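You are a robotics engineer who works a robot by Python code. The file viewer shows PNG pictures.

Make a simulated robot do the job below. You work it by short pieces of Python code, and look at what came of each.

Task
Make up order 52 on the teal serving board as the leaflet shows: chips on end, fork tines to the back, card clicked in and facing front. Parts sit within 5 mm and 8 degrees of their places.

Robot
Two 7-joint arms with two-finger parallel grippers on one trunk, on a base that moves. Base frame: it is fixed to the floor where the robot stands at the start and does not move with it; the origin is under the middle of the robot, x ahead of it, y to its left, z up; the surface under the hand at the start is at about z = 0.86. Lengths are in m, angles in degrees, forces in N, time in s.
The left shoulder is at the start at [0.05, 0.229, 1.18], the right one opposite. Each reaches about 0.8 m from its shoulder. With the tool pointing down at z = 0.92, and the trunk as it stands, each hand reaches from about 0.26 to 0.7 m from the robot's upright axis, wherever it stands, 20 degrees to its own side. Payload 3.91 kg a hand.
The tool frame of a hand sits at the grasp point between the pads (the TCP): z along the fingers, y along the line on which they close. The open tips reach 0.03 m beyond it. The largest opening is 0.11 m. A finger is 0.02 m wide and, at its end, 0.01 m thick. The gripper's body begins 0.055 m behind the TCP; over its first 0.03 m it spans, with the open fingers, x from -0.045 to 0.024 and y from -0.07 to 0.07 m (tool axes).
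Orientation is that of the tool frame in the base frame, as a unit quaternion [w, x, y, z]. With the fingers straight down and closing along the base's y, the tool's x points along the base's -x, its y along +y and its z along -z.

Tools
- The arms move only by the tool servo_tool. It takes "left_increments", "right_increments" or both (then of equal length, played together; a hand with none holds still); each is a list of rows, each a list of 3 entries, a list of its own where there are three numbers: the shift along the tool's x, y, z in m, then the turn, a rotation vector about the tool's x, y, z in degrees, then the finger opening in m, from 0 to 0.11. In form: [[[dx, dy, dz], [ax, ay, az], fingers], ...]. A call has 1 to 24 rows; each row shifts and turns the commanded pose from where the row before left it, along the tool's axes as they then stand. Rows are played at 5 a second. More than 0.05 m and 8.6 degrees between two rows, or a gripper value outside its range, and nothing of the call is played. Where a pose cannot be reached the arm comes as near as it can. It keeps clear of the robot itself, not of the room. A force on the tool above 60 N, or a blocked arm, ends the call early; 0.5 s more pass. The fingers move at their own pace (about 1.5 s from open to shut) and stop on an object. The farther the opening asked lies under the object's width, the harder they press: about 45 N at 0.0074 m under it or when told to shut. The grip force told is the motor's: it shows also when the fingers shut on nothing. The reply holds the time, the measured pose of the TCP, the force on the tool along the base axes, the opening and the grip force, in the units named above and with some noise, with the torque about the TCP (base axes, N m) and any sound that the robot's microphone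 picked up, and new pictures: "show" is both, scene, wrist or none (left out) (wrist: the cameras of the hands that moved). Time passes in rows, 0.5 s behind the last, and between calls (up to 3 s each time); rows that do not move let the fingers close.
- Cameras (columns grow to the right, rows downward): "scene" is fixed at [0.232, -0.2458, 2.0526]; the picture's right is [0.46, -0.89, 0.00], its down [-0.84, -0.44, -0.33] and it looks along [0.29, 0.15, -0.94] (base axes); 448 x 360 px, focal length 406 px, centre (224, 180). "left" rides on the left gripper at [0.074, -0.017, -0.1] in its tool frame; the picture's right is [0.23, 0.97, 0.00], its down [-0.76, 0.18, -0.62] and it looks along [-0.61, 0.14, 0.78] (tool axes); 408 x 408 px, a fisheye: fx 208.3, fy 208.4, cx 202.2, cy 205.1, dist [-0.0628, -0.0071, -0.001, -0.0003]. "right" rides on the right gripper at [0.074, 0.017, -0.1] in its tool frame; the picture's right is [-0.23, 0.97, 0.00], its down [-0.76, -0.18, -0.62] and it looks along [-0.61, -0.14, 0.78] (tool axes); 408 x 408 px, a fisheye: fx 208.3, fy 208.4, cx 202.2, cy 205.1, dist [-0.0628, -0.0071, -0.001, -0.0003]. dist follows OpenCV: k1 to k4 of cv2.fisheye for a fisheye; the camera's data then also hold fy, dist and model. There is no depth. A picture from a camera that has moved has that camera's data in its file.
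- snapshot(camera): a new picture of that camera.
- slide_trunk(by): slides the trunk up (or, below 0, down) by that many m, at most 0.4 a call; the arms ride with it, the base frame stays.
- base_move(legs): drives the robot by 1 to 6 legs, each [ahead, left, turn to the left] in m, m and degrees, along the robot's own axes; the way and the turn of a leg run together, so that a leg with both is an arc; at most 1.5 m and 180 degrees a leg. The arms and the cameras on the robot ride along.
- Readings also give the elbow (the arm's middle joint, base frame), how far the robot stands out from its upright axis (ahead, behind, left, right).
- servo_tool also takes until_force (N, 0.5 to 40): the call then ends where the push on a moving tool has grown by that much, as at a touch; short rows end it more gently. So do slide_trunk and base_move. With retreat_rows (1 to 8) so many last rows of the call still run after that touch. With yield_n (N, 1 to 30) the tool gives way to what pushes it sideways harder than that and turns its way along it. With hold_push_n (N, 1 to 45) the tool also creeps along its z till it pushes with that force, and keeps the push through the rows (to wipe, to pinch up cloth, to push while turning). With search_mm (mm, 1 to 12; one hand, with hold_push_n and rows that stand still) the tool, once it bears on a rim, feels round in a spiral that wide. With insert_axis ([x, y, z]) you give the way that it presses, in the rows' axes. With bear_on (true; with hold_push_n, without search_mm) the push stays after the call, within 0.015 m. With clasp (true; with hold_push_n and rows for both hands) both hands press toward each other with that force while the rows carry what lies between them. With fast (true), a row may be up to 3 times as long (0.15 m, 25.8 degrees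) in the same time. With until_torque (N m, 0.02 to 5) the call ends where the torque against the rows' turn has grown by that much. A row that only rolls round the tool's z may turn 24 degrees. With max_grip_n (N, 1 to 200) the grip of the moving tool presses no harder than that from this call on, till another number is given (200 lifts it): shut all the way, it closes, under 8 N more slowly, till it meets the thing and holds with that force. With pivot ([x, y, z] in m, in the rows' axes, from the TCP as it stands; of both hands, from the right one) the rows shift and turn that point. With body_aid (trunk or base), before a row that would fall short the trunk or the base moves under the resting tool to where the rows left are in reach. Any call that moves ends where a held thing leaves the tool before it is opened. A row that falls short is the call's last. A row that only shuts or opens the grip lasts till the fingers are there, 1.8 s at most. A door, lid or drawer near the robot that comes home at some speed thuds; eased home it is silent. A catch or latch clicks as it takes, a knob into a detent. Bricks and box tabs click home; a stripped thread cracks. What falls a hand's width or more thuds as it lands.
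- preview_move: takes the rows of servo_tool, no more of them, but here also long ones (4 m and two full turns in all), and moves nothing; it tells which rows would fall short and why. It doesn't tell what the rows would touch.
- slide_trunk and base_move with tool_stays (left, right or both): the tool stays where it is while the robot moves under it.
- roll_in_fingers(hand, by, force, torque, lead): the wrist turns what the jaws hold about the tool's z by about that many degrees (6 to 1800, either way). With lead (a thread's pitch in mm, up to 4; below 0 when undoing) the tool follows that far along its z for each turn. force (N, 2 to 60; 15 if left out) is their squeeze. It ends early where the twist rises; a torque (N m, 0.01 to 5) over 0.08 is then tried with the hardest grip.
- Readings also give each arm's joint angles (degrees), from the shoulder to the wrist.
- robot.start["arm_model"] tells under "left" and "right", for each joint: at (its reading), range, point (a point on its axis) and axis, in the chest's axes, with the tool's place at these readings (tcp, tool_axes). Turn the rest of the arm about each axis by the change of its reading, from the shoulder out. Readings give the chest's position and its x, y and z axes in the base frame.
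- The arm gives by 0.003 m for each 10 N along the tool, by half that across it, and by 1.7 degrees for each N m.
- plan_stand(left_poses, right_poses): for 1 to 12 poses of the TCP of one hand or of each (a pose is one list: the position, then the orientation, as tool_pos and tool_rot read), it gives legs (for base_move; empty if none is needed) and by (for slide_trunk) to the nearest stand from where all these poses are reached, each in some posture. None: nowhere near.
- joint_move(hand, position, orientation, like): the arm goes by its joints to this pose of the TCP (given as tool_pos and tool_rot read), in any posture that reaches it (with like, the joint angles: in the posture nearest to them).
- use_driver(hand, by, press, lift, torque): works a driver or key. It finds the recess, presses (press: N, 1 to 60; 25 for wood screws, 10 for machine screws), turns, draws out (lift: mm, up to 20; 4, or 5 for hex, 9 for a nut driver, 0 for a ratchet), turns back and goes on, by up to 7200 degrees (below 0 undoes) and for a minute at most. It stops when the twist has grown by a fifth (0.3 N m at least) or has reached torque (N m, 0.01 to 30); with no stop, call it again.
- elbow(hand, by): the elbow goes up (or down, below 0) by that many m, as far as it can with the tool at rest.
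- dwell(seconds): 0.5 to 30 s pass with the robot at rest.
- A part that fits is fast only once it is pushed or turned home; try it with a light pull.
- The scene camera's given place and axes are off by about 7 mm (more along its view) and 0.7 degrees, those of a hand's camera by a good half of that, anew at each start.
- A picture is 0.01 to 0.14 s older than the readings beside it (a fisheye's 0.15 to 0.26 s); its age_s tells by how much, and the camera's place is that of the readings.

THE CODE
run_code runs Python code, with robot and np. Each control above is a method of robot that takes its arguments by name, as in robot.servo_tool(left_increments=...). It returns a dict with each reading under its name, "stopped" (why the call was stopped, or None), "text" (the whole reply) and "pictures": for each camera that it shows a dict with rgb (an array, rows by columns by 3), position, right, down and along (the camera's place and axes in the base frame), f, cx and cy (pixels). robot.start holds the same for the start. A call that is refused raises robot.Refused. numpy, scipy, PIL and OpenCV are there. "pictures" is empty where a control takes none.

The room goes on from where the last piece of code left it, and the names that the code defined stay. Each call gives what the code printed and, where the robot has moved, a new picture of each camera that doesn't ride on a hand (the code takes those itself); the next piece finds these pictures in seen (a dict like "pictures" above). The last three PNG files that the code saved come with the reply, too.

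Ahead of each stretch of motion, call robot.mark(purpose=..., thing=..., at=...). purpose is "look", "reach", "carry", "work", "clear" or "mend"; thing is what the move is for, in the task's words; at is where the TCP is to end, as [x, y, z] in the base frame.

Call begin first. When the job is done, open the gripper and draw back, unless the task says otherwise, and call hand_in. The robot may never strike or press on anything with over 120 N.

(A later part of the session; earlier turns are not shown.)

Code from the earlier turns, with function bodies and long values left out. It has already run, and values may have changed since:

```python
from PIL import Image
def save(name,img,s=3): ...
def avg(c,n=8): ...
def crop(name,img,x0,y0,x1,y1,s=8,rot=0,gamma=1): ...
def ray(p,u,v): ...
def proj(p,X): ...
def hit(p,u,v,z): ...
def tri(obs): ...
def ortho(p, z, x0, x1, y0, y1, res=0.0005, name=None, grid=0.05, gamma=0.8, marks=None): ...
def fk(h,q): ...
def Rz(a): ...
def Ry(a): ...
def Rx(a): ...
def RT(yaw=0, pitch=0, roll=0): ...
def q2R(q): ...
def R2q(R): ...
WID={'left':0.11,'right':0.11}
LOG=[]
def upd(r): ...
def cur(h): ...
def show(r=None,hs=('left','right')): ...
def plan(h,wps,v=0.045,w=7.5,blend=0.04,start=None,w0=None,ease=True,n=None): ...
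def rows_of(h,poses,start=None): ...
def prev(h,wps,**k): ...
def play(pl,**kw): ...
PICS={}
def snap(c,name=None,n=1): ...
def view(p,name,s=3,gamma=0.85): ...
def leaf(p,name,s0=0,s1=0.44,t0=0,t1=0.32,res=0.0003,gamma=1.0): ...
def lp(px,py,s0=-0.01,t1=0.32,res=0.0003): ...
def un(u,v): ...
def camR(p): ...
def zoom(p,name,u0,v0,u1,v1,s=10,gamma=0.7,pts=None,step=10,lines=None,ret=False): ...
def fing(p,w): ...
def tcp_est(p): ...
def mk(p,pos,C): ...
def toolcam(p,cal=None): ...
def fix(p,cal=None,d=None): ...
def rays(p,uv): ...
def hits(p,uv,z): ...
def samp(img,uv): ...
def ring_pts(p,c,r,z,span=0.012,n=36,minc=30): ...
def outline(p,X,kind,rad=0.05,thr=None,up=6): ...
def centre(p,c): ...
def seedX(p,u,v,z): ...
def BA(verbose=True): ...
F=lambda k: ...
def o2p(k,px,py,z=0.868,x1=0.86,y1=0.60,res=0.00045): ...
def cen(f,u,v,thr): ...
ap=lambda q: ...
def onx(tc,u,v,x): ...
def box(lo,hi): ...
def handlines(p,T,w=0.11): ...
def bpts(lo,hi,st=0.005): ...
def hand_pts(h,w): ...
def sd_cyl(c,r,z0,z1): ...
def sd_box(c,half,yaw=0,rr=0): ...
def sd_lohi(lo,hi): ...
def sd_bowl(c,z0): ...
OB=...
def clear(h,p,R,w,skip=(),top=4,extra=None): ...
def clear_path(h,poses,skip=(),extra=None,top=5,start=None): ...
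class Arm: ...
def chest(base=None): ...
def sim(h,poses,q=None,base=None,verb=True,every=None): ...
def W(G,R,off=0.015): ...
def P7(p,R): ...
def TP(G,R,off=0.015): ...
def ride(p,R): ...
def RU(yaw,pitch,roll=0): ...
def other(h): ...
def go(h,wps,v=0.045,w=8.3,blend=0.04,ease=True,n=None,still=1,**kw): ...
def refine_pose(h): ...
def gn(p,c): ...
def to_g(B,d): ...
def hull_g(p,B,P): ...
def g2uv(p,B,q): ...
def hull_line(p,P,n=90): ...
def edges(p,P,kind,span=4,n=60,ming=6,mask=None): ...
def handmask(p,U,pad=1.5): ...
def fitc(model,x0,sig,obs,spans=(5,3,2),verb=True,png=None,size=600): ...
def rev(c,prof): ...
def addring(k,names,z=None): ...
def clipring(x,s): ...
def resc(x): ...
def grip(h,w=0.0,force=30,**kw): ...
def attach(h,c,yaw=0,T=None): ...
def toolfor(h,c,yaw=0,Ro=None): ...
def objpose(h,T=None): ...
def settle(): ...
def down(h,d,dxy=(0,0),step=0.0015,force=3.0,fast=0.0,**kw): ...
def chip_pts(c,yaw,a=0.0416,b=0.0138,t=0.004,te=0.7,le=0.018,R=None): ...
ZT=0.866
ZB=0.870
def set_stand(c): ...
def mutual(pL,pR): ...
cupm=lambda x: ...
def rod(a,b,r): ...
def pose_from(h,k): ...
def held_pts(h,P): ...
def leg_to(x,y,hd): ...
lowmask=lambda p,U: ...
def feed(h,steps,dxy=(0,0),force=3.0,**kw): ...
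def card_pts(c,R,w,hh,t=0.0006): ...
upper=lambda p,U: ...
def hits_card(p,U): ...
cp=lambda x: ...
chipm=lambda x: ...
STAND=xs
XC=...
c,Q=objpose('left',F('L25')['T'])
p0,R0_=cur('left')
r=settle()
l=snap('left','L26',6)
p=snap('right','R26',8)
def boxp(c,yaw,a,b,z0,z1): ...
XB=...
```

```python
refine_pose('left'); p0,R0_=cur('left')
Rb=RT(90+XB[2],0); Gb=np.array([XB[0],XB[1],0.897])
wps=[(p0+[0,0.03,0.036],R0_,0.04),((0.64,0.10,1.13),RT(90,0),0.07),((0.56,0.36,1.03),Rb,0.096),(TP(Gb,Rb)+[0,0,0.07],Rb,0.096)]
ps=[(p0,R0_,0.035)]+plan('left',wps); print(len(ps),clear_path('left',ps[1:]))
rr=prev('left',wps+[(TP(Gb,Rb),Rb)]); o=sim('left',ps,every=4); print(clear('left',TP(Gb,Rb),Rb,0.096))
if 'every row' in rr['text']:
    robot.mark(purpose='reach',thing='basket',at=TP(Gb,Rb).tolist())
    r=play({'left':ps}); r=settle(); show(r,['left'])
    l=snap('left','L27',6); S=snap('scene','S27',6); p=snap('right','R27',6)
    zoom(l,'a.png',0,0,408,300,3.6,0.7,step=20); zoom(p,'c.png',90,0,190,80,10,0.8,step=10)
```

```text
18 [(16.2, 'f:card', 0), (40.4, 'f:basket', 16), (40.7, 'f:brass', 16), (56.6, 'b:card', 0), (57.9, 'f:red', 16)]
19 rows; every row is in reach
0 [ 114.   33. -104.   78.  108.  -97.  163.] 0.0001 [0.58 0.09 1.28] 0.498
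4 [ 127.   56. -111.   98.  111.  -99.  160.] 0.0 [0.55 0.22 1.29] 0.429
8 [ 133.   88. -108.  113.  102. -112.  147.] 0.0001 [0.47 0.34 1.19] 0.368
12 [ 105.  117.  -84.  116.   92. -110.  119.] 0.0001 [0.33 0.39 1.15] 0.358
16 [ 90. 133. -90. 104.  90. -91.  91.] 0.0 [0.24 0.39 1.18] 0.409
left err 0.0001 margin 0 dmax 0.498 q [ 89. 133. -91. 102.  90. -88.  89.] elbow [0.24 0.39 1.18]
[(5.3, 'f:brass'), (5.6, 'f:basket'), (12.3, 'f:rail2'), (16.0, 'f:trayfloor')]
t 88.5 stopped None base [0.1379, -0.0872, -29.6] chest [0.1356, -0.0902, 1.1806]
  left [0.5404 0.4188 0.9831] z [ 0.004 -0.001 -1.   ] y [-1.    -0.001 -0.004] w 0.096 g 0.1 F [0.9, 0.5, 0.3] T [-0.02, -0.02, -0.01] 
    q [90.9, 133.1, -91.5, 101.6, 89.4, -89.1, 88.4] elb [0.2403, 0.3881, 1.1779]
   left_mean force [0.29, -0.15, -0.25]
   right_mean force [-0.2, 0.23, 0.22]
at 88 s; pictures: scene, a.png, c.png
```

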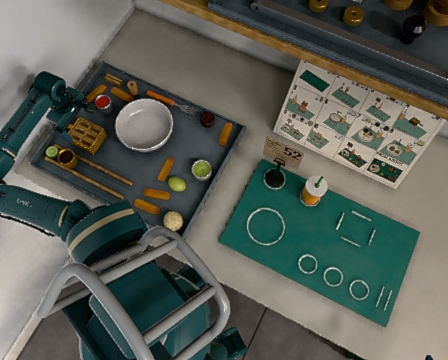

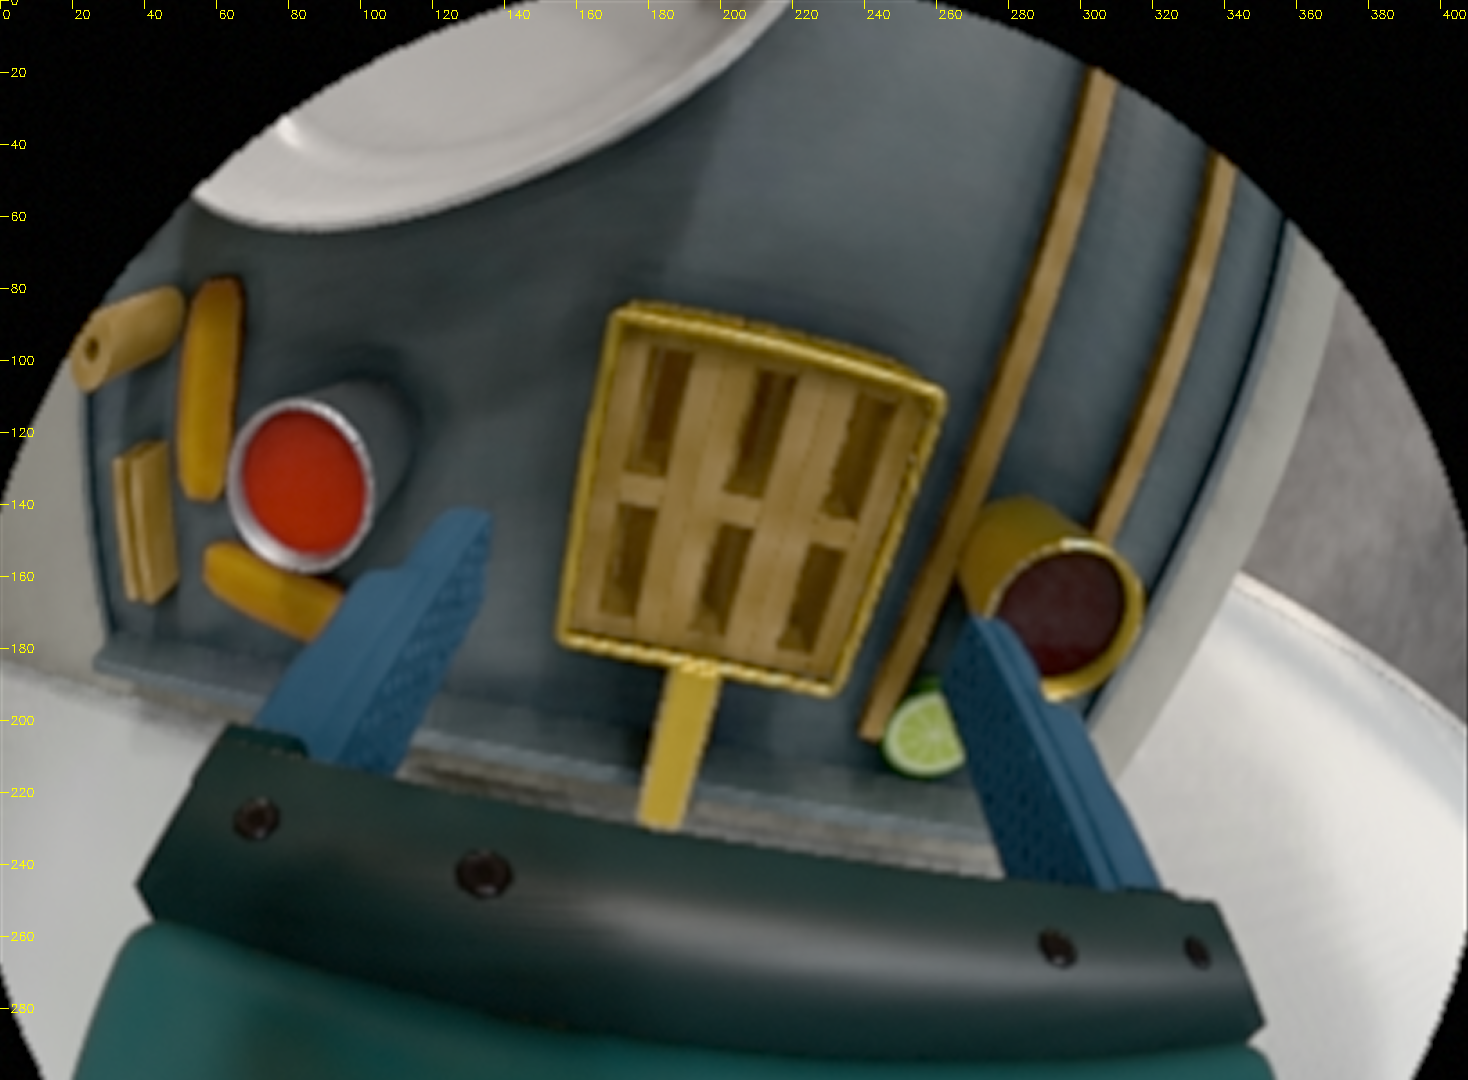

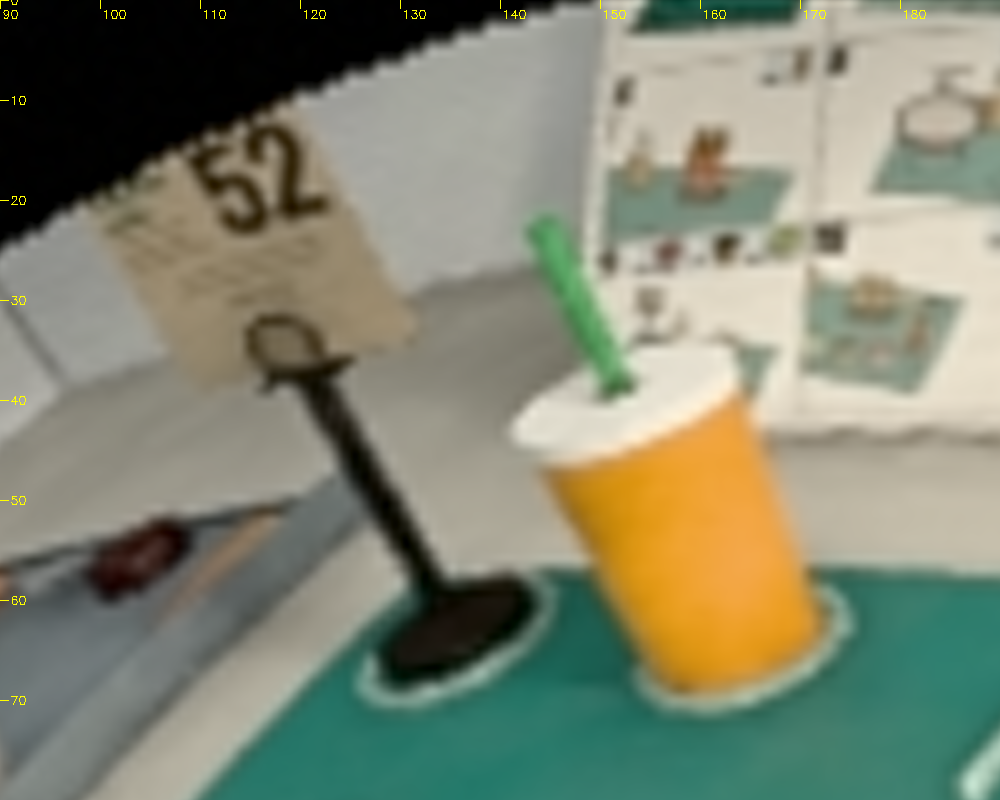

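```python
XB=fitc(lambda x:boxp(x[:2],x[2],x[3],x[4],ZT,x[5]),XB,[.004,.004,3,.003,.003,.004],[(F(k),'or') for k in['L27','L3','R12','R5','S3']])
XB1=fitc(lambda x:boxp(x[:2],x[2],XB[3],XB[4],ZT,XB[5]),XB[:3],[.004,.004,3],[(F('L27'),'or')])
ortho(F('L27'),0.906,0.40,0.60,0.35,0.55,0.00018,'a.png',grid=0.01)
potm=lambda x:rev(x,[(x[2],ZT),(x[3],x[4]),(x[3],x[4]-0.003)])
XBR=fitc(potm,[0.4455,0.4214,0.02,0.024,0.915],[.004,.004,.003,.003,.005],[(F(k),'or') for k in['L27','L3','R12','L0','S3']],png='b.png',size=350)
XRD=fitc(potm,[0.6593,0.4274,0.02,0.025,0.913],[.004,.004,.003,.003,.005],[(F(k),'any') for k in['L27','L22','R12','L12','S3']])
def bar_fit(k,a,b,z=0.876):
    p=F(k); a=np.array(a);b=np.array(b); d=(b-a)/np.linalg.norm(b-a); nrm=np.array([-d[1],d[0]]); ts=np.linspace(0.15,0.85,12); o=np.linspace(-0.007,0.007,57)
    X=a+ts[:,None,None]*(b-a)+o[None,:,None]*nrm; I=samp(np.asarray(p['rgb'],float)[...,0],proj(p,np.concatenate([X,np.full(X.shape[:2]+(1,),z)],-1)))
    w=np.clip(I-(I.min(1)+0.5*(I.max(1)-I.min(1)))[:,None],0,None); c=(w*o).sum(1)/w.sum(1); return (a+b)/2+nrm*c.mean(), np.degrees(np.polyfit(ts*np.linalg.norm(b-a),c,1)[0])
BARS={'front':((0.611,-0.427),(0.611,-0.487)),'back':((0.699,-0.427),(0.699,-0.487)),'left':((0.626,-0.407),(0.684,-0.407)),'right':((0.626,-0.507),(0.684,-0.507)),'f1':((0.474,-0.587),(0.535,-0.587)),'f2':((0.474,-0.61),(0.535,-0.61))}
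for nm,(a,b) in BARS.items(): print(nm,[ (np.round(o[0],4),round(o[1],1)) for o in [bar_fit(k,a,b) for k in['S27','R27']]])
```

```text
fit [0.5393 0.418  0.245  0.04   0.0452 0.9128] sd [0.0001 0.0003 0.2249 0.0002 0.0003 0.0005] n [58, 59, 59, 52, 52] med px 0.30
fit [ 0.5397  0.4176 -0.0234] sd [0.0001 0.0002 0.2153] n [58] med px 0.21
fit [0.4449 0.4204 0.0188 0.0271 0.9141] sd [0.0002 0.0003 0.0003 0.0002 0.0004] n [38, 45, 48, 49, 48] med px 0.29
fit [0.6596 0.4266 0.0169 0.0254 0.9145] sd [0.0002 0.0002 0.0004 0.0002 0.0003] n [39, 35, 54, 49, 36] med px 0.41
front [(array([ 0.6104, -0.457 ]), np.float64(0.8)), (array([ 0.6124, -0.457 ]), np.float64(0.1))]
back [(array([ 0.6983, -0.457 ]), np.float64(-0.1)), (array([ 0.7002, -0.457 ]), np.float64(-0.6))]
left [(array([ 0.655 , -0.4072]), np.float64(-0.0)), (array([ 0.655 , -0.4058]), np.float64(-1.1))]
right [(array([ 0.655 , -0.5072]), np.float64(0.1)), (array([ 0.655, -0.506]), np.float64(0.3))]
f1 [(array([ 0.5045, -0.5864]), np.float64(0.0)), (array([ 0.5045, -0.5868]), np.float64(0.0))]
f2 [(array([ 0.5045, -0.6091]), np.float64(0.3)), (array([ 0.5045, -0.609 ]), np.float64(0.2))]
at 88 s; pictures: a.png, b.png
```

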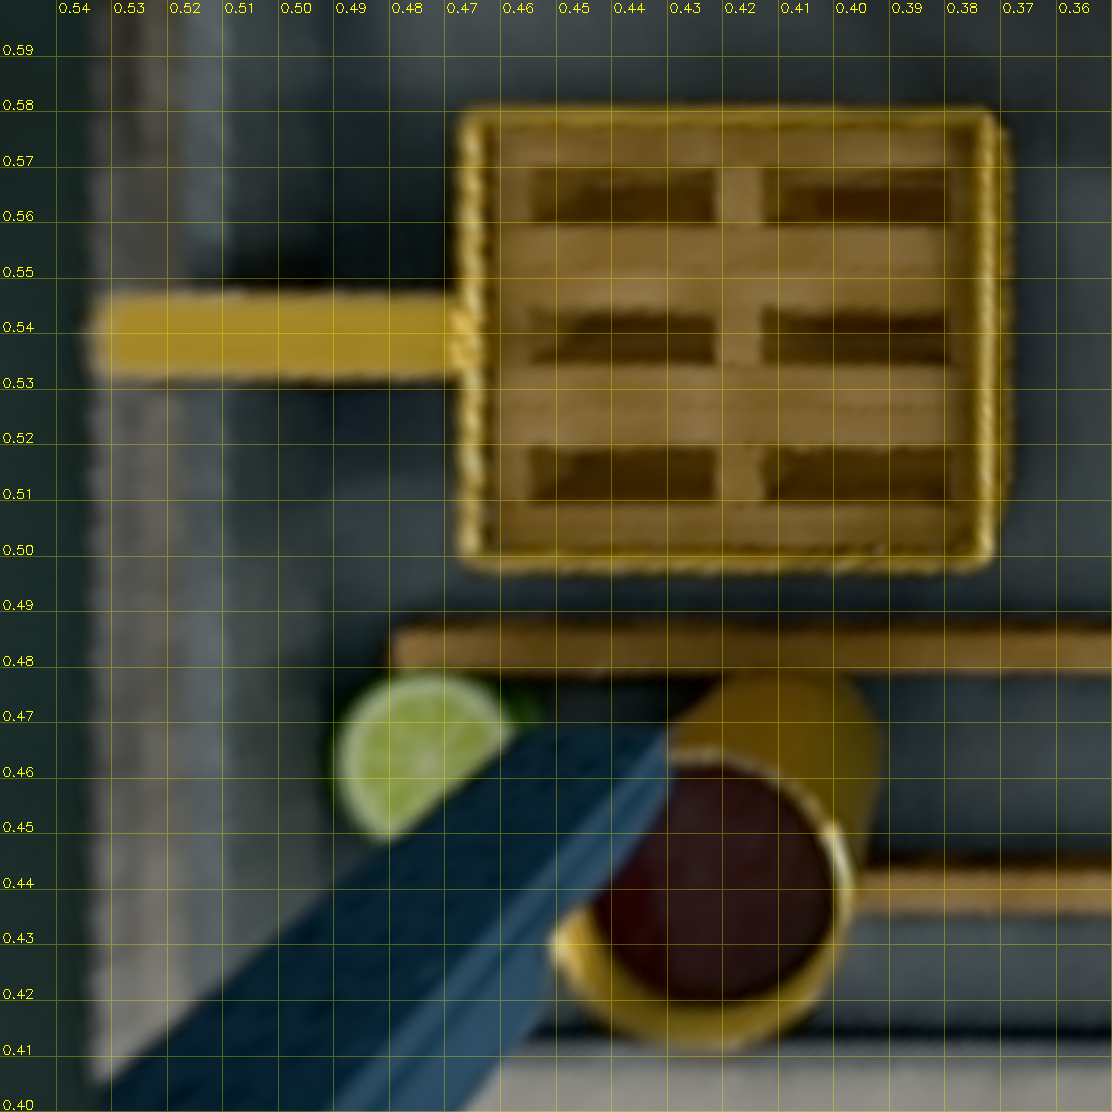

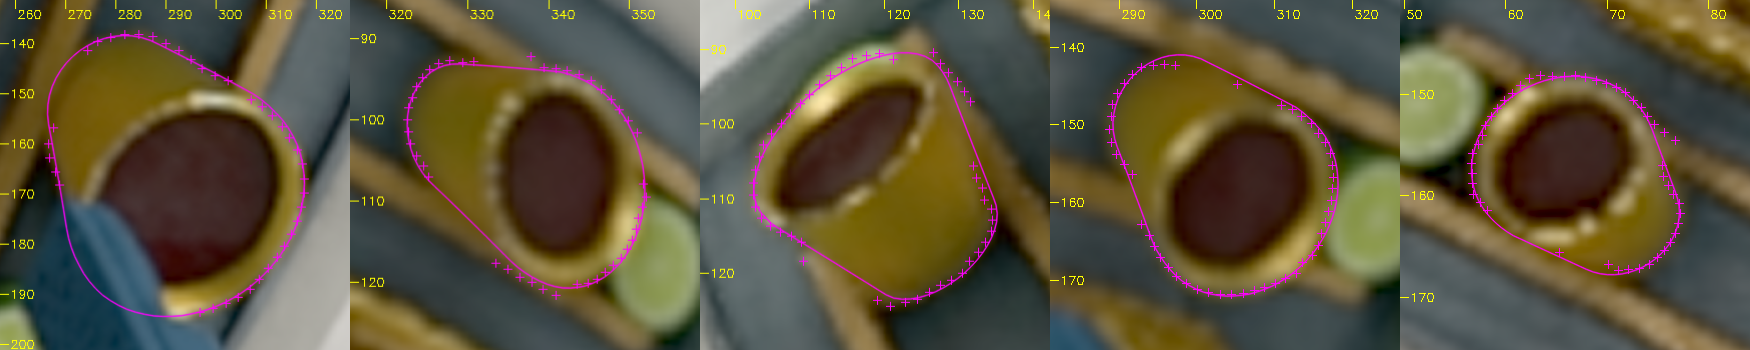

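```python
BK=np.array([0.6552,-0.4567]); OB['brass']=sd_cyl(XBR[:2],0.0272,ZT,0.915); OB['red']=sd_cyl(XRD[:2],0.0255,ZT,0.915)
pose_from('left','L27'); Rb=RT(90.1,0); Gb=np.array([0.5395,0.4176,0.898])
r=go('left',[(TP(Gb,Rb)+[0,0,0.045],Rb,0.094),(TP(Gb,Rb),Rb,0.094)],v=0.025,still=0)
r=grip('left',0.0,20); r=settle(); show(r,['left'])
l=snap('left','L28',6)
x=fitc(lambda x:boxp(x[:2],x[2],XB[3],XB[4],ZT,XB[5]),XB1[:3],[.002,.002,2],[(F('L28'),'or')],png='b.png',size=700)
ortho(F('L28'),0.905,0.485,0.595,0.36,0.48,0.00014,'a.png',grid=0.01)
```

```text
t 91.7 stopped None base [0.1379, -0.0872, -29.6] chest [0.1355, -0.0908, 1.1785]
  left [0.5385 0.4199 0.9136] z [ 0.003  0.003 -1.   ] y [-1.    -0.003 -0.003] w 0.0749 g 17.8 F [-0.4, -0.3, 1.5] T [-0.02, 0.01, 0.0] 
    q [94.5, 132.3, -104.4, 100.1, 84.9, -79.6, 88.6] elb [0.2437, 0.3916, 1.1594]
   left_mean force [0.41, -0.17, 0.26]
   right_mean force [0.11, 0.22, -0.02]
fit [ 0.5397  0.4183 -0.0607] sd [0.0001 0.0001 0.2173] n [31] med px 0.17
at 92 s; pictures: scene, b.png, a.png
```

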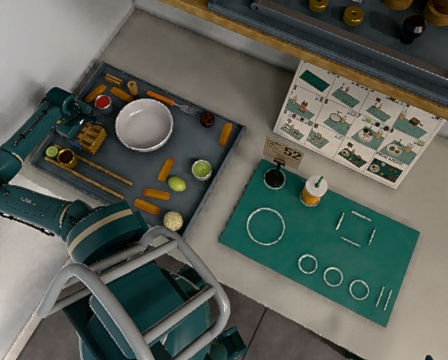

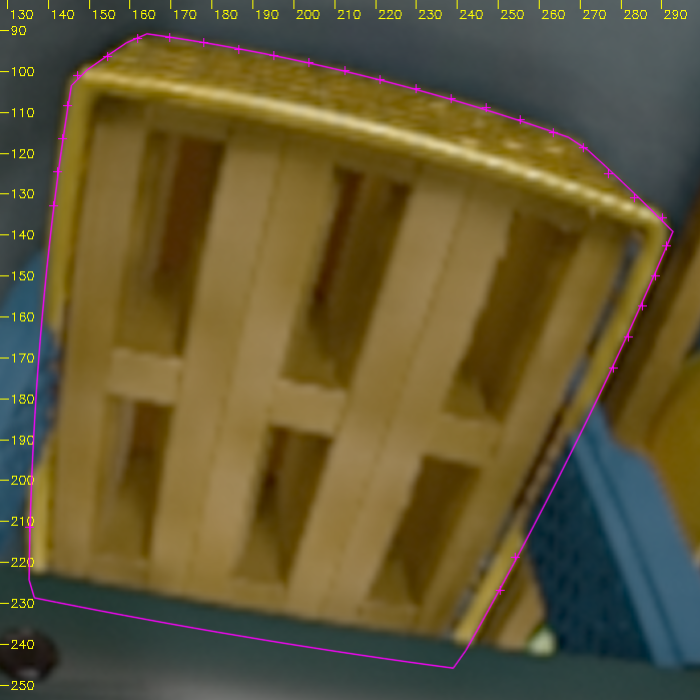

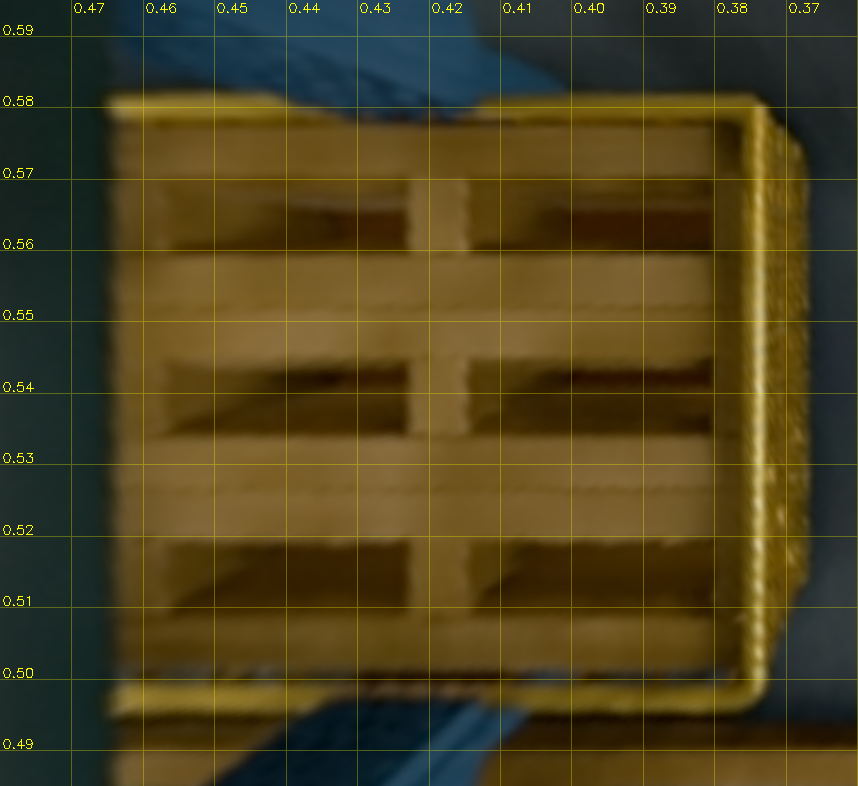

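```python
pose_from('left','L28'); attach('left',(x[0],x[1],ZT),x[2]); del OB['basket']
ex=held_pts('left',np.vstack([bpts((-0.04,-0.0452,0),(0.04,0.0452,0.047),0.008),bpts((-0.007,0.045,0.04),(0.007,0.112,0.047),0.008)]))
p0,R0_=cur('left')
robot.mark(purpose='carry',thing='basket',at=toolfor('left',(*BK,ZB),180)[0].tolist())
B3=(0.135,-0.185,-30)
up=(p0+[0.003,-0.005,0.078],R0_)
c0,C0=chest(); c1,C1=chest(B3); st=ride(*up)
wps=[toolfor('left',(0.575,0.12,0.95),-55),toolfor('left',(0.565,-0.10,0.95),-125),toolfor('left',(0.565,-0.33,0.94),-175),toolfor('left',(0.645,-0.452,0.92),180),toolfor('left',(*BK,ZB+0.014),180)]
ps=plan('left',wps,start=st); print(len(ps),clear_path('left',ps,extra=ex,start=st,top=8)); o=sim('left',ps,base=B3,every=4)
```

```text
30 [(14.0, 'x:board', 29), (18.4, 'x:card', 16), (20.0, 'x:cup', 20), (20.1, 'x:stand', 17), (26.0, 'x:counter', 29), (27.6, 'x:bowl', 0), (31.9, 'f:board', 29), (42.0, 'x:green', 9)]
0 [ 89. 133. -89. 105.  91. -90.  88.] 0.0 [0.25 0.3  1.18] 0.404
4 [ 83. 127. -86. 119.  93. -87.  80.] 0.0 [0.28 0.3  1.2 ] 0.343
8 [ 78. 115. -80. 128.  93. -86.  72.] 0.0 [0.34 0.29 1.21] 0.302
12 [ 76. 100. -75. 133.  92. -89.  64.] 0.0 [0.42 0.27 1.19] 0.278
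16 [ 76.  79. -74. 132.  90. -94.  54.] 0.0 [0.51 0.21 1.17] 0.283
20 [ 82.  54. -80. 121.  88. -95.  40.] 0.0 [0.58 0.09 1.16] 0.334
24 [ 88.  28. -88.  97.  88. -91.  14.] 0.0 [ 0.6  -0.04  1.17] 0.433
28 [ 86.   3. -92.  49.  88. -86. -14.] 0.0 [ 0.56 -0.17  1.16] 0.572
left err 0.0000 margin 10 dmax 0.577 q [ 85.   2. -92.  46.  88. -85. -16.] elbow [ 0.56 -0.17  1.15]
at 92 s; pictures: none, as the robot has not moved
```

```python
r=go('left',[up],v=0.035,still=0)
r=upd(robot.base_move(legs=[leg_to(*B3)])); print(r['stopped']); r=settle(); refine_pose('left'); show(r,['left'])
wps=[toolfor('left',(0.57,0.17,0.947),-70),toolfor('left',(0.555,-0.04,0.94),-150),toolfor('left',(0.555,-0.33,0.925),180),toolfor('left',(0.645,-0.452,0.915),180),toolfor('left',(*BK,ZB+0.014),180)]
ps=plan('left',wps); cl=clear_path('left',ps,extra=ex,top=8); print(len(ps),cl); rr=prev('left',wps)
if 'every row' in rr['text'] and cl[0][0]>10:
    r=play({'left':ps}); r=settle(); show(r,['left'])
    l=snap('left','L29',6); S=snap('scene','S29',6); p=snap('right','R29',8)
    c,Q=objpose('left',F('L29')['T']); print(c,np.degrees(np.arctan2(Q[1,0],Q[0,0])))
    bl=lambda q:[proj(q,np.array([[*a,0.876],[*b,0.876]])) for a,b in [((0.6112,-0.427),(0.6112,-0.487)),((0.6992,-0.427),(0.6992,-0.487)),((0.626,-0.4067),(0.684,-0.4067)),((0.626,-0.5067),(0.684,-0.5067))]]
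    zoom(l,'a.png',110,50,320,260,5,0.7,lines=bl(F('L29'))); zoom(p,'b.png',170,35,260,105,12,0.7,lines=bl(F('R29'))+[hull_line(F('R29'),boxp(c[:2],0,0.04,0.0452,c[2],c[2]+0.047))])
```

```text
STOPPED stopped in row 4 (left hand): the held thing left the tool; the commanded pose is now the measured one
None
t 96.3 stopped None base [0.1381, -0.1842, -30.1] chest [0.1334, -0.1858, 1.1775]
  left [0.5422 0.316  0.99  ] z [ 0.003  0.003 -1.   ] y [-1.     0.001 -0.003] w 0.0 g 12.4 F [-0.1, -0.2, 0.6] T [0.0, -0.03, 0.01] 
    q [90.2, 132.9, -89.3, 102.6, 89.9, -90.7, 89.6] elb [0.2401, 0.2962, 1.173]
   left_mean force [0.34, -0.09, 0.47]
   right_mean force [-0.04, 0.01, 0.08]
33 [(14.0, 'x:board', 32), (24.2, 'x:bowl', 0), (26.0, 'x:counter', 32), (31.9, 'f:board', 32), (32.6, 'x:green', 19), (33.1, 'x:cup', 29), (43.9, 'f:bowl', 3), (43.9, 'f:counter', 32)]
33 rows; every row is in reach
t 104.3 stopped None base [0.1381, -0.1842, -30.1] chest [0.1341, -0.1856, 1.1744]
  left [ 0.6577 -0.4559  0.9334] z [-0.006 -0.003 -1.   ] y [ 1.     0.011 -0.006] w 0.0 g 12.1 F [0.2, 0.2, 0.6] T [-0.01, -0.01, 0.0] 
    q [84.9, 2.3, -90.8, 46.0, 87.4, -85.6, -15.6] elb [0.557, -0.1715, 1.1465]
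   left_mean force [-0.21, 0.27, -0.09]
   right_mean force [0.26, 0.0, 0.29]
[ 0.6574 -0.4557  0.8844] -179.70467750282737
at 104 s; pictures: scene, a.png, b.png
```

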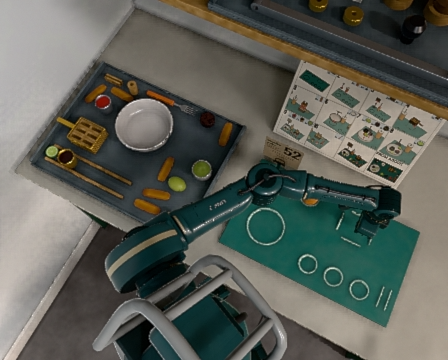

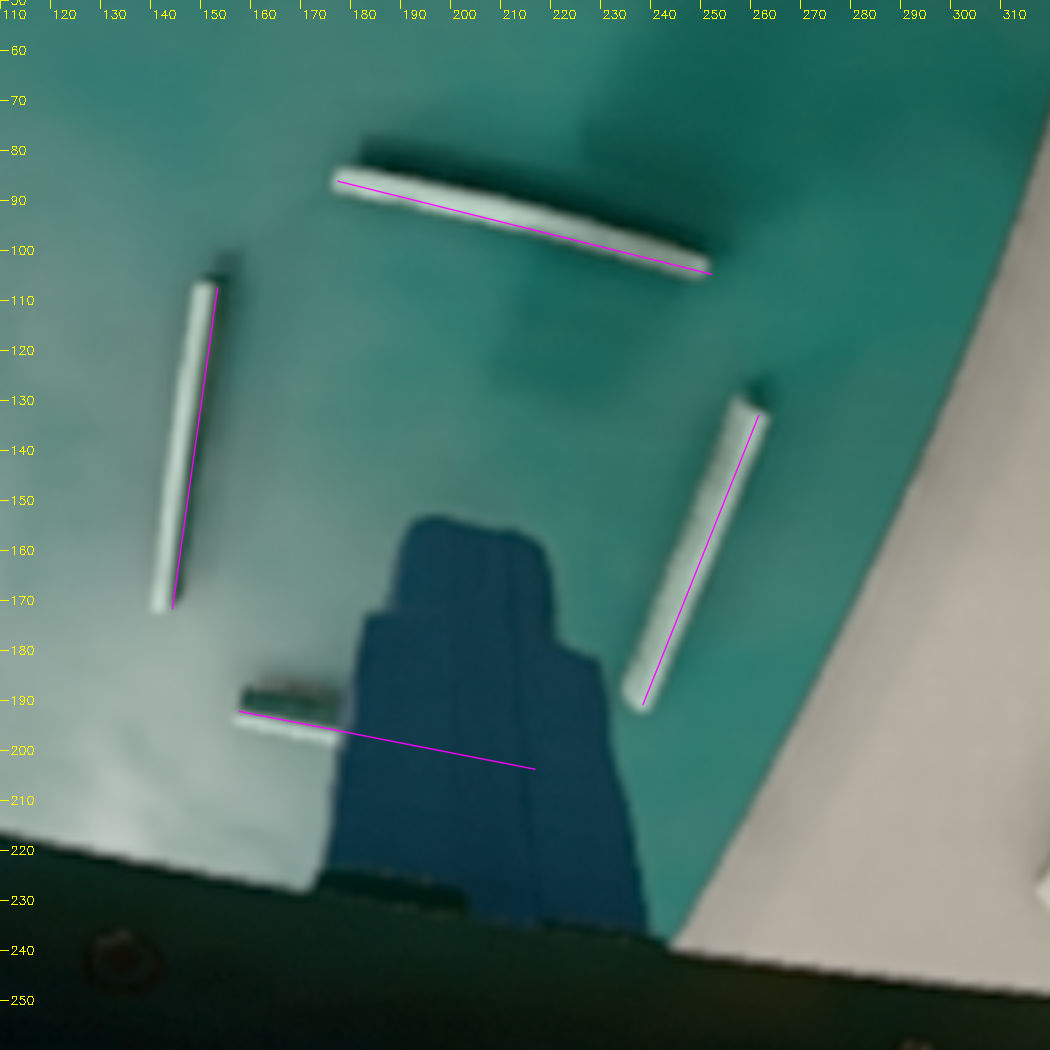

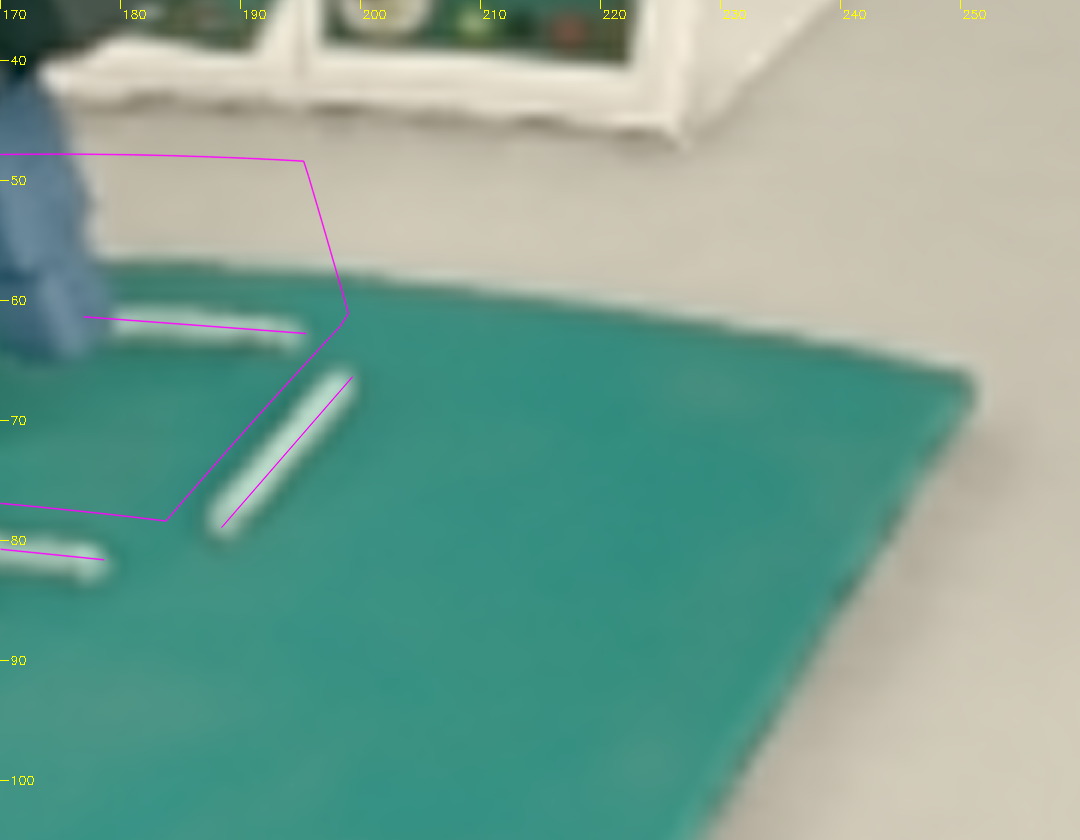

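```python
for e in LOG:
    if e.get('stopped') and 'left the tool' in e['stopped']: print(e['text'])
S=snap('scene','S30',10)
ims=[zoom(PICS[k],None,40,95,125,180,8,0.7,ret=True,lines=[hull_line(F(k),boxp(XB[:2],0,0.04,0.0452,ZT,0.9128))]) for k in('S3','S30')]
Image.fromarray(np.hstack(ims)).save('a.png')
x=fitc(lambda x:boxp(x[:2],x[2],XB[3],XB[4],ZT,XB[5]),XB1[:3],[.004,.004,3],[(F('S30'),'or')])
x=fitc(lambda x:boxp(x[:2],x[2],XB[3],XB[4],ZT,XB[5]),XB1[:3],[.004,.004,3],[(F('S3'),'or')])
zoom(PICS['L28'],'b.png',100,70,330,270,6,0.55)
```

```text
time_s: 93.7
left_tool_pos: [0.5403, 0.4128, 0.9913]
left_tool_rot: [-0.002, 0.708, -0.706, 0.0]
left_wrist_force: [0.6, -0.1, 0.9]
left_ft_torque: [-0.06, 0.02, -0.02]
left_width: 0.0508
left_gripper_force: 0.1
left_joint angles: [90.2, 132.9, -89.2, 102.6, 89.9, -90.8, 89.6]
left_elbow: [0.2406, 0.3895, 1.175]
right_tool_pos: [0.3328, -0.638, 1.0714]
right_tool_rot: [-0.14, 0.847, 0.267, 0.438]
right_wrist_force: [0.0, -0.3, -0.3]
right_ft_torque: [0.02, 0.02, -0.03]
right_width: 0.1097
right_gripper_force: 0.0
right_joint angles: [34.4, 87.5, -31.9, 96.3, -42.7, 65.6, -67.2]
right_elbow: [-0.0642, -0.5949, 1.1679]
left joints allow a turn about the tool's z of: [260.0, -80.0]
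trunk travel left (down, up): [-0.397, 0.106]
robot x, y, heading: [0.1379, -0.0872, -29.6]
stands out: [0.515, 0.295, 0.687, 0.596]
chest position: [0.1358, -0.0899, 1.1762]
chest axes: [[0.868, -0.4966, 0.0], [0.4966, 0.868, 0.0], [0.0, 0.0, 1.0]]
stopped in row 4 (left hand): the held thing left the tool; the commanded pose is now the measured one
fit [ 0.5431  0.4154 -0.3513] sd [0.0004 0.0005 0.7447] n [57] med px 0.14
fit [0.5398 0.4188 0.1455] sd [0.0004 0.0006 0.783 ] n [55] med px 0.15
at 104 s; pictures: a.png, b.png
```

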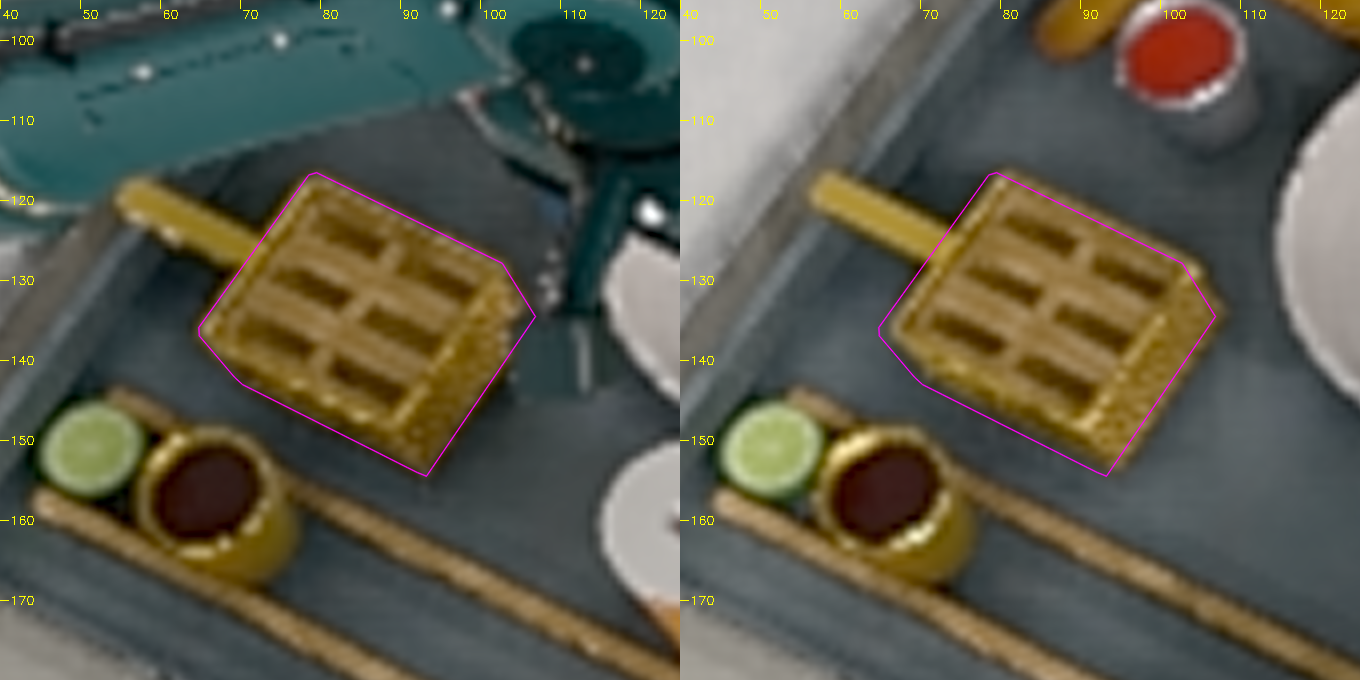

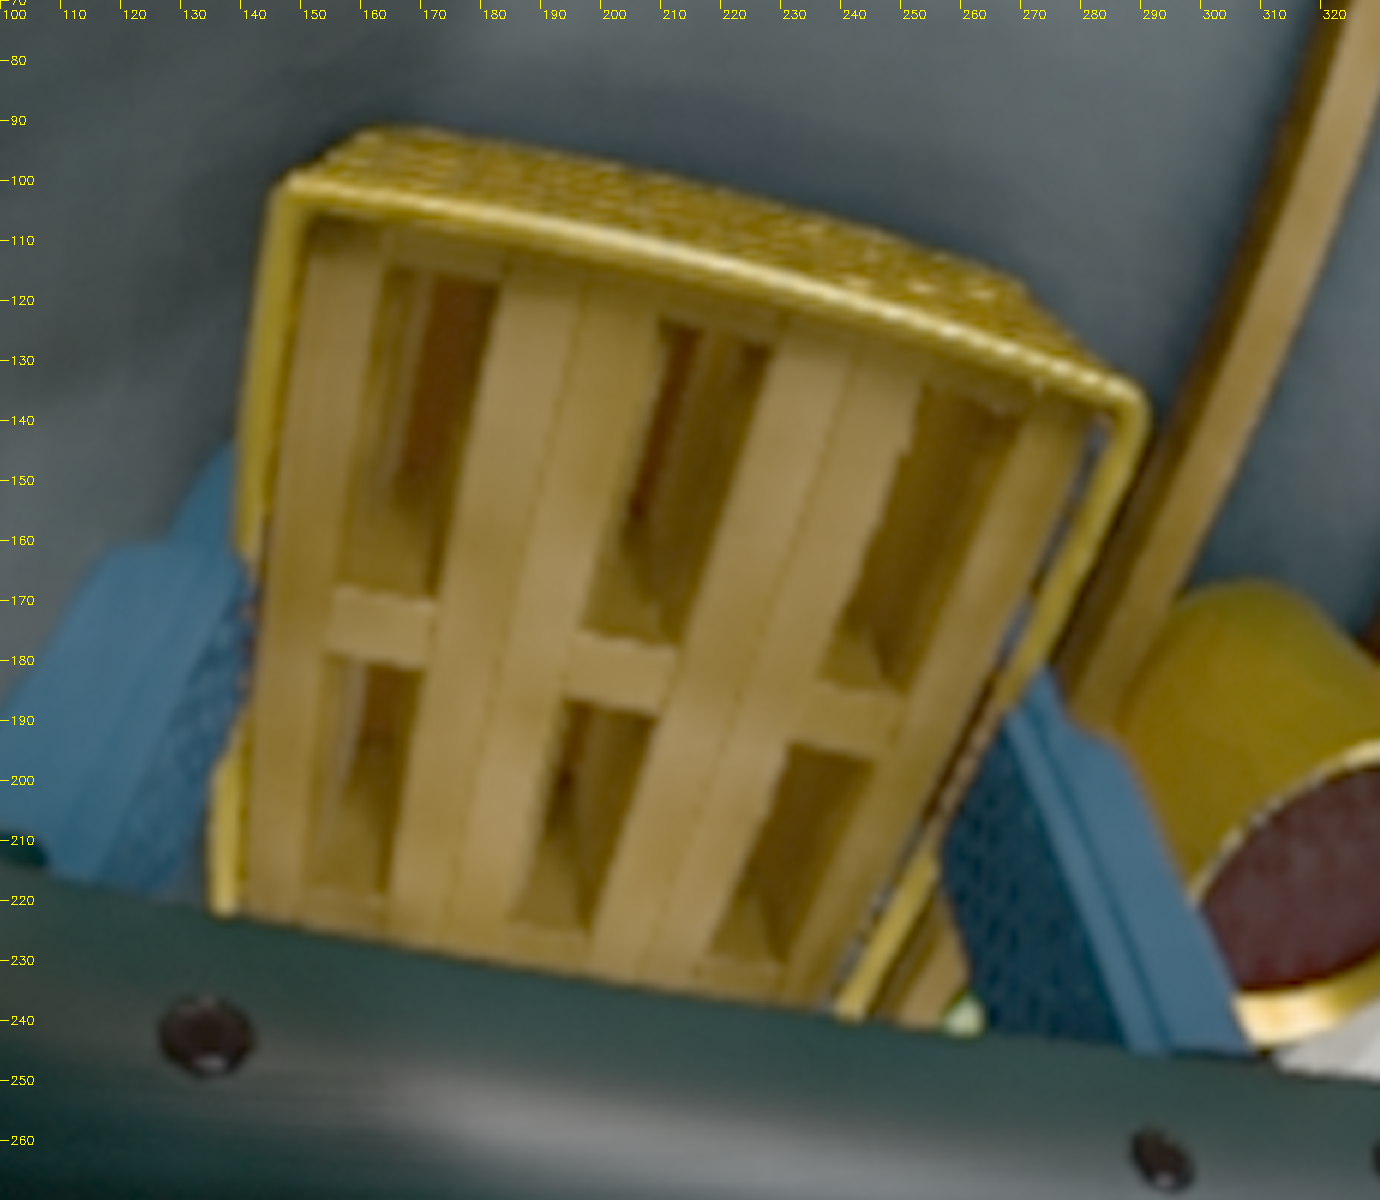

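```python
class Halt(Exception): pass
def play(pl,**kw):
    N=max(len(x) for x in pl.values()); pl={h:list(x)+[x[-1]]*(N-len(x)) for h,x in pl.items()}
    nch=int(np.ceil(N/24)); cuts=np.round(np.linspace(0,N,nch+1)).astype(int)
    for a,b in zip(cuts[:-1],cuts[1:]):
        args={h+'_increments':rows_of(h,x[a:b]) for h,x in pl.items()}
        r=upd(robot.servo_tool(**args,**kw))
        for h in pl: WID[h]=pl[h][b-1][2]
        if r.get('heard'): print('HEARD',r['heard'])
        if r['stopped']: show(r); raise Halt(r['stopped'])
    return r
def need(ok,msg):
    if not ok: raise Halt(msg)
def checked(h,wps,pre=None,extra=None,skip=(),minc=5,more=(),**k):
    ps=plan(h,wps,**k); cl=clear_path(h,ps,extra=extra,skip=skip,top=5); print(len(ps),cl); rr=prev(h,list(wps)+list(more))
    need('every row' in rr['text'],'reach'); need(cl[0][0]>=minc,'clearance'); return (pre or [])+ps
BC=np.array([0.5428,0.4146])
OB['basket']=lambda P:np.minimum(sd_box((*BC,0.89),(0.041,0.046,0.024))(P),sd_box((BC[0],BC[1]+0.078,0.909),(0.007,0.034,0.004))(P))
XH=fitc(lambda x:boxp([x[0],0.495],0,x[1],x[2],x[3],x[4]),[0.5394,0.007,0.033,0.906,0.912],[.002,.002,.003,.003,.003],[(F(k),'or') for k in['L27','L22','R12','R5','L3']],png='a.png',size=350)
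# what the empty hand saw at the board: the bars
zb=0.877; o={nm:bar_fit('L29',*BARS[nm],z=zb) for nm in('front','back','left')}; print(o)
Rh=RT(90,20); Gh=np.array([BC[0],BC[1]+0.064,0.909])
print(clear('left',TP(Gh,Rh),Rh,0.035))
refine_pose('left'); p0,R0_=cur('left')
wps=[(p0+[-0.05,0.02,0.06],RT(-80,3),0.035),((0.56,-0.25,1.01),RT(-45,8)),((0.57,0.1,1.01),RT(30,15)),(TP(Gh,Rh)+[0.003,-0.06,0.075],Rh),(TP(Gh,Rh)-Rh[:,2]*0.05,Rh,0.035)]
ps=checked('left',wps,more=[(TP(Gh,Rh),Rh)]); sim('left',ps)
```

```text
fit [0.5391 0.0071 0.0326 0.9075 0.9092] sd [0.0002 0.0002 0.0004 0.0005 0.0004] n [48, 42, 58, 60, 60] med px 0.37
{'front': (array([ 0.609, -0.457]), np.float64(-0.42815967384997017)), 'back': (array([ 0.6977, -0.457 ]), np.float64(-0.6738071189840782)), 'left': (array([ 0.655 , -0.4064]), np.float64(0.2627297882049802))}
[(5.2, 'f:basket'), (25.5, 'f:trayfloor'), (31.4, 'f:trayL'), (33.5, 'f:counter')]
28 [(24.5, 'f:basket', 27), (38.0, 'f:board', 0), (46.1, 'b:straw', 5), (46.4, 'f:cup', 5), (50.0, 'f:counter', 0)]
29 rows; every row is in reach
left err 0.0001 margin 2 dmax 0.560 q [ 82. 129. -94.  85.  76. -76.  79.] elbow [0.26 0.3  1.2 ]
at 104 s; pictures: scene, a.png
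```

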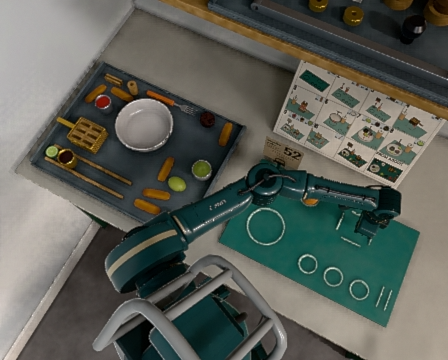

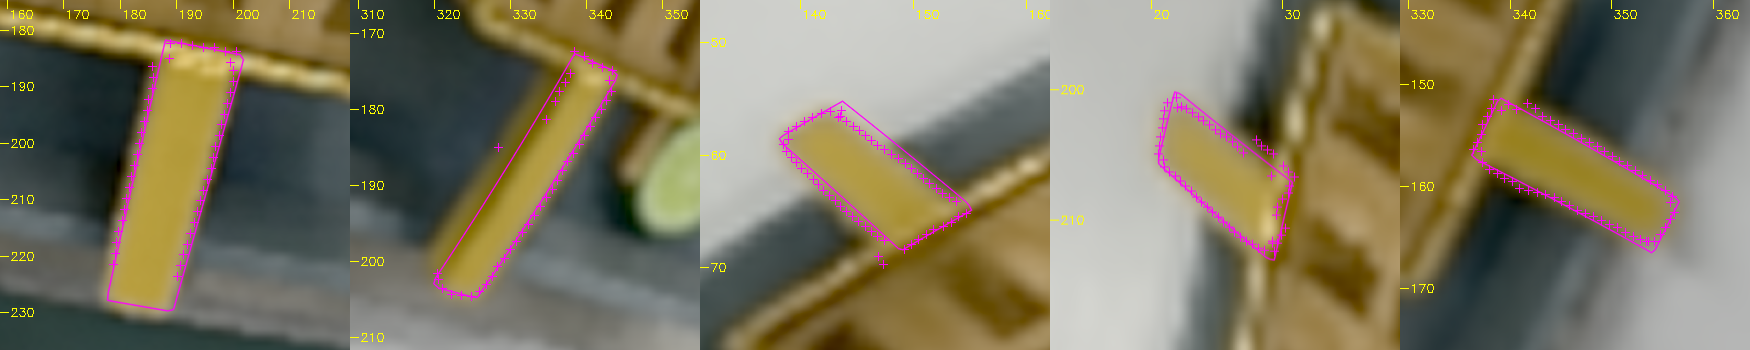

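```python
BK=np.array([0.6543,-0.4565])
robot.mark(purpose='mend',thing='basket, to grip it anew by its handle',at=TP(Gh,Rh).tolist())
r=play({'left':ps}); r=settle(); show(r,['left'])
l=snap('left','L31',6)
x=fitc(lambda x:boxp(x[:2],x[2],XB[3],XB[4],ZT,XB[5]),[*BC,0],[.004,.004,3],[(F('L31'),'or')])
ortho(F('L31'),0.911,0.485,0.60,0.36,0.54,0.00016,'a.png',grid=0.01); zoom(l,'b.png',0,0,408,300,3.6,0.7,step=20)
```

```text
t 111.4 stopped None base [0.1381, -0.1842, -30.1] chest [0.1342, -0.185, 1.1778]
  left [0.5435 0.4555 0.9715] z [ 0.002  0.344 -0.939] y [-1.     0.002 -0.001] w 0.0347 g 0.1 F [-1.0, 0.0, -0.8] T [0.0, -0.03, 0.02] 
    q [90.8, 130.0, -95.0, 85.5, 70.0, -80.8, 77.8] elb [0.2581, 0.2979, 1.1726]
   left_mean force [-0.22, -0.31, 0.18]
   right_mean force [-0.44, -0.3, 0.03]
fit [ 0.5424  0.4136 -0.6545] sd [0.0001 0.0001 0.1707] n [58] med px 0.14
at 111 s; pictures: scene, a.png, b.png
```

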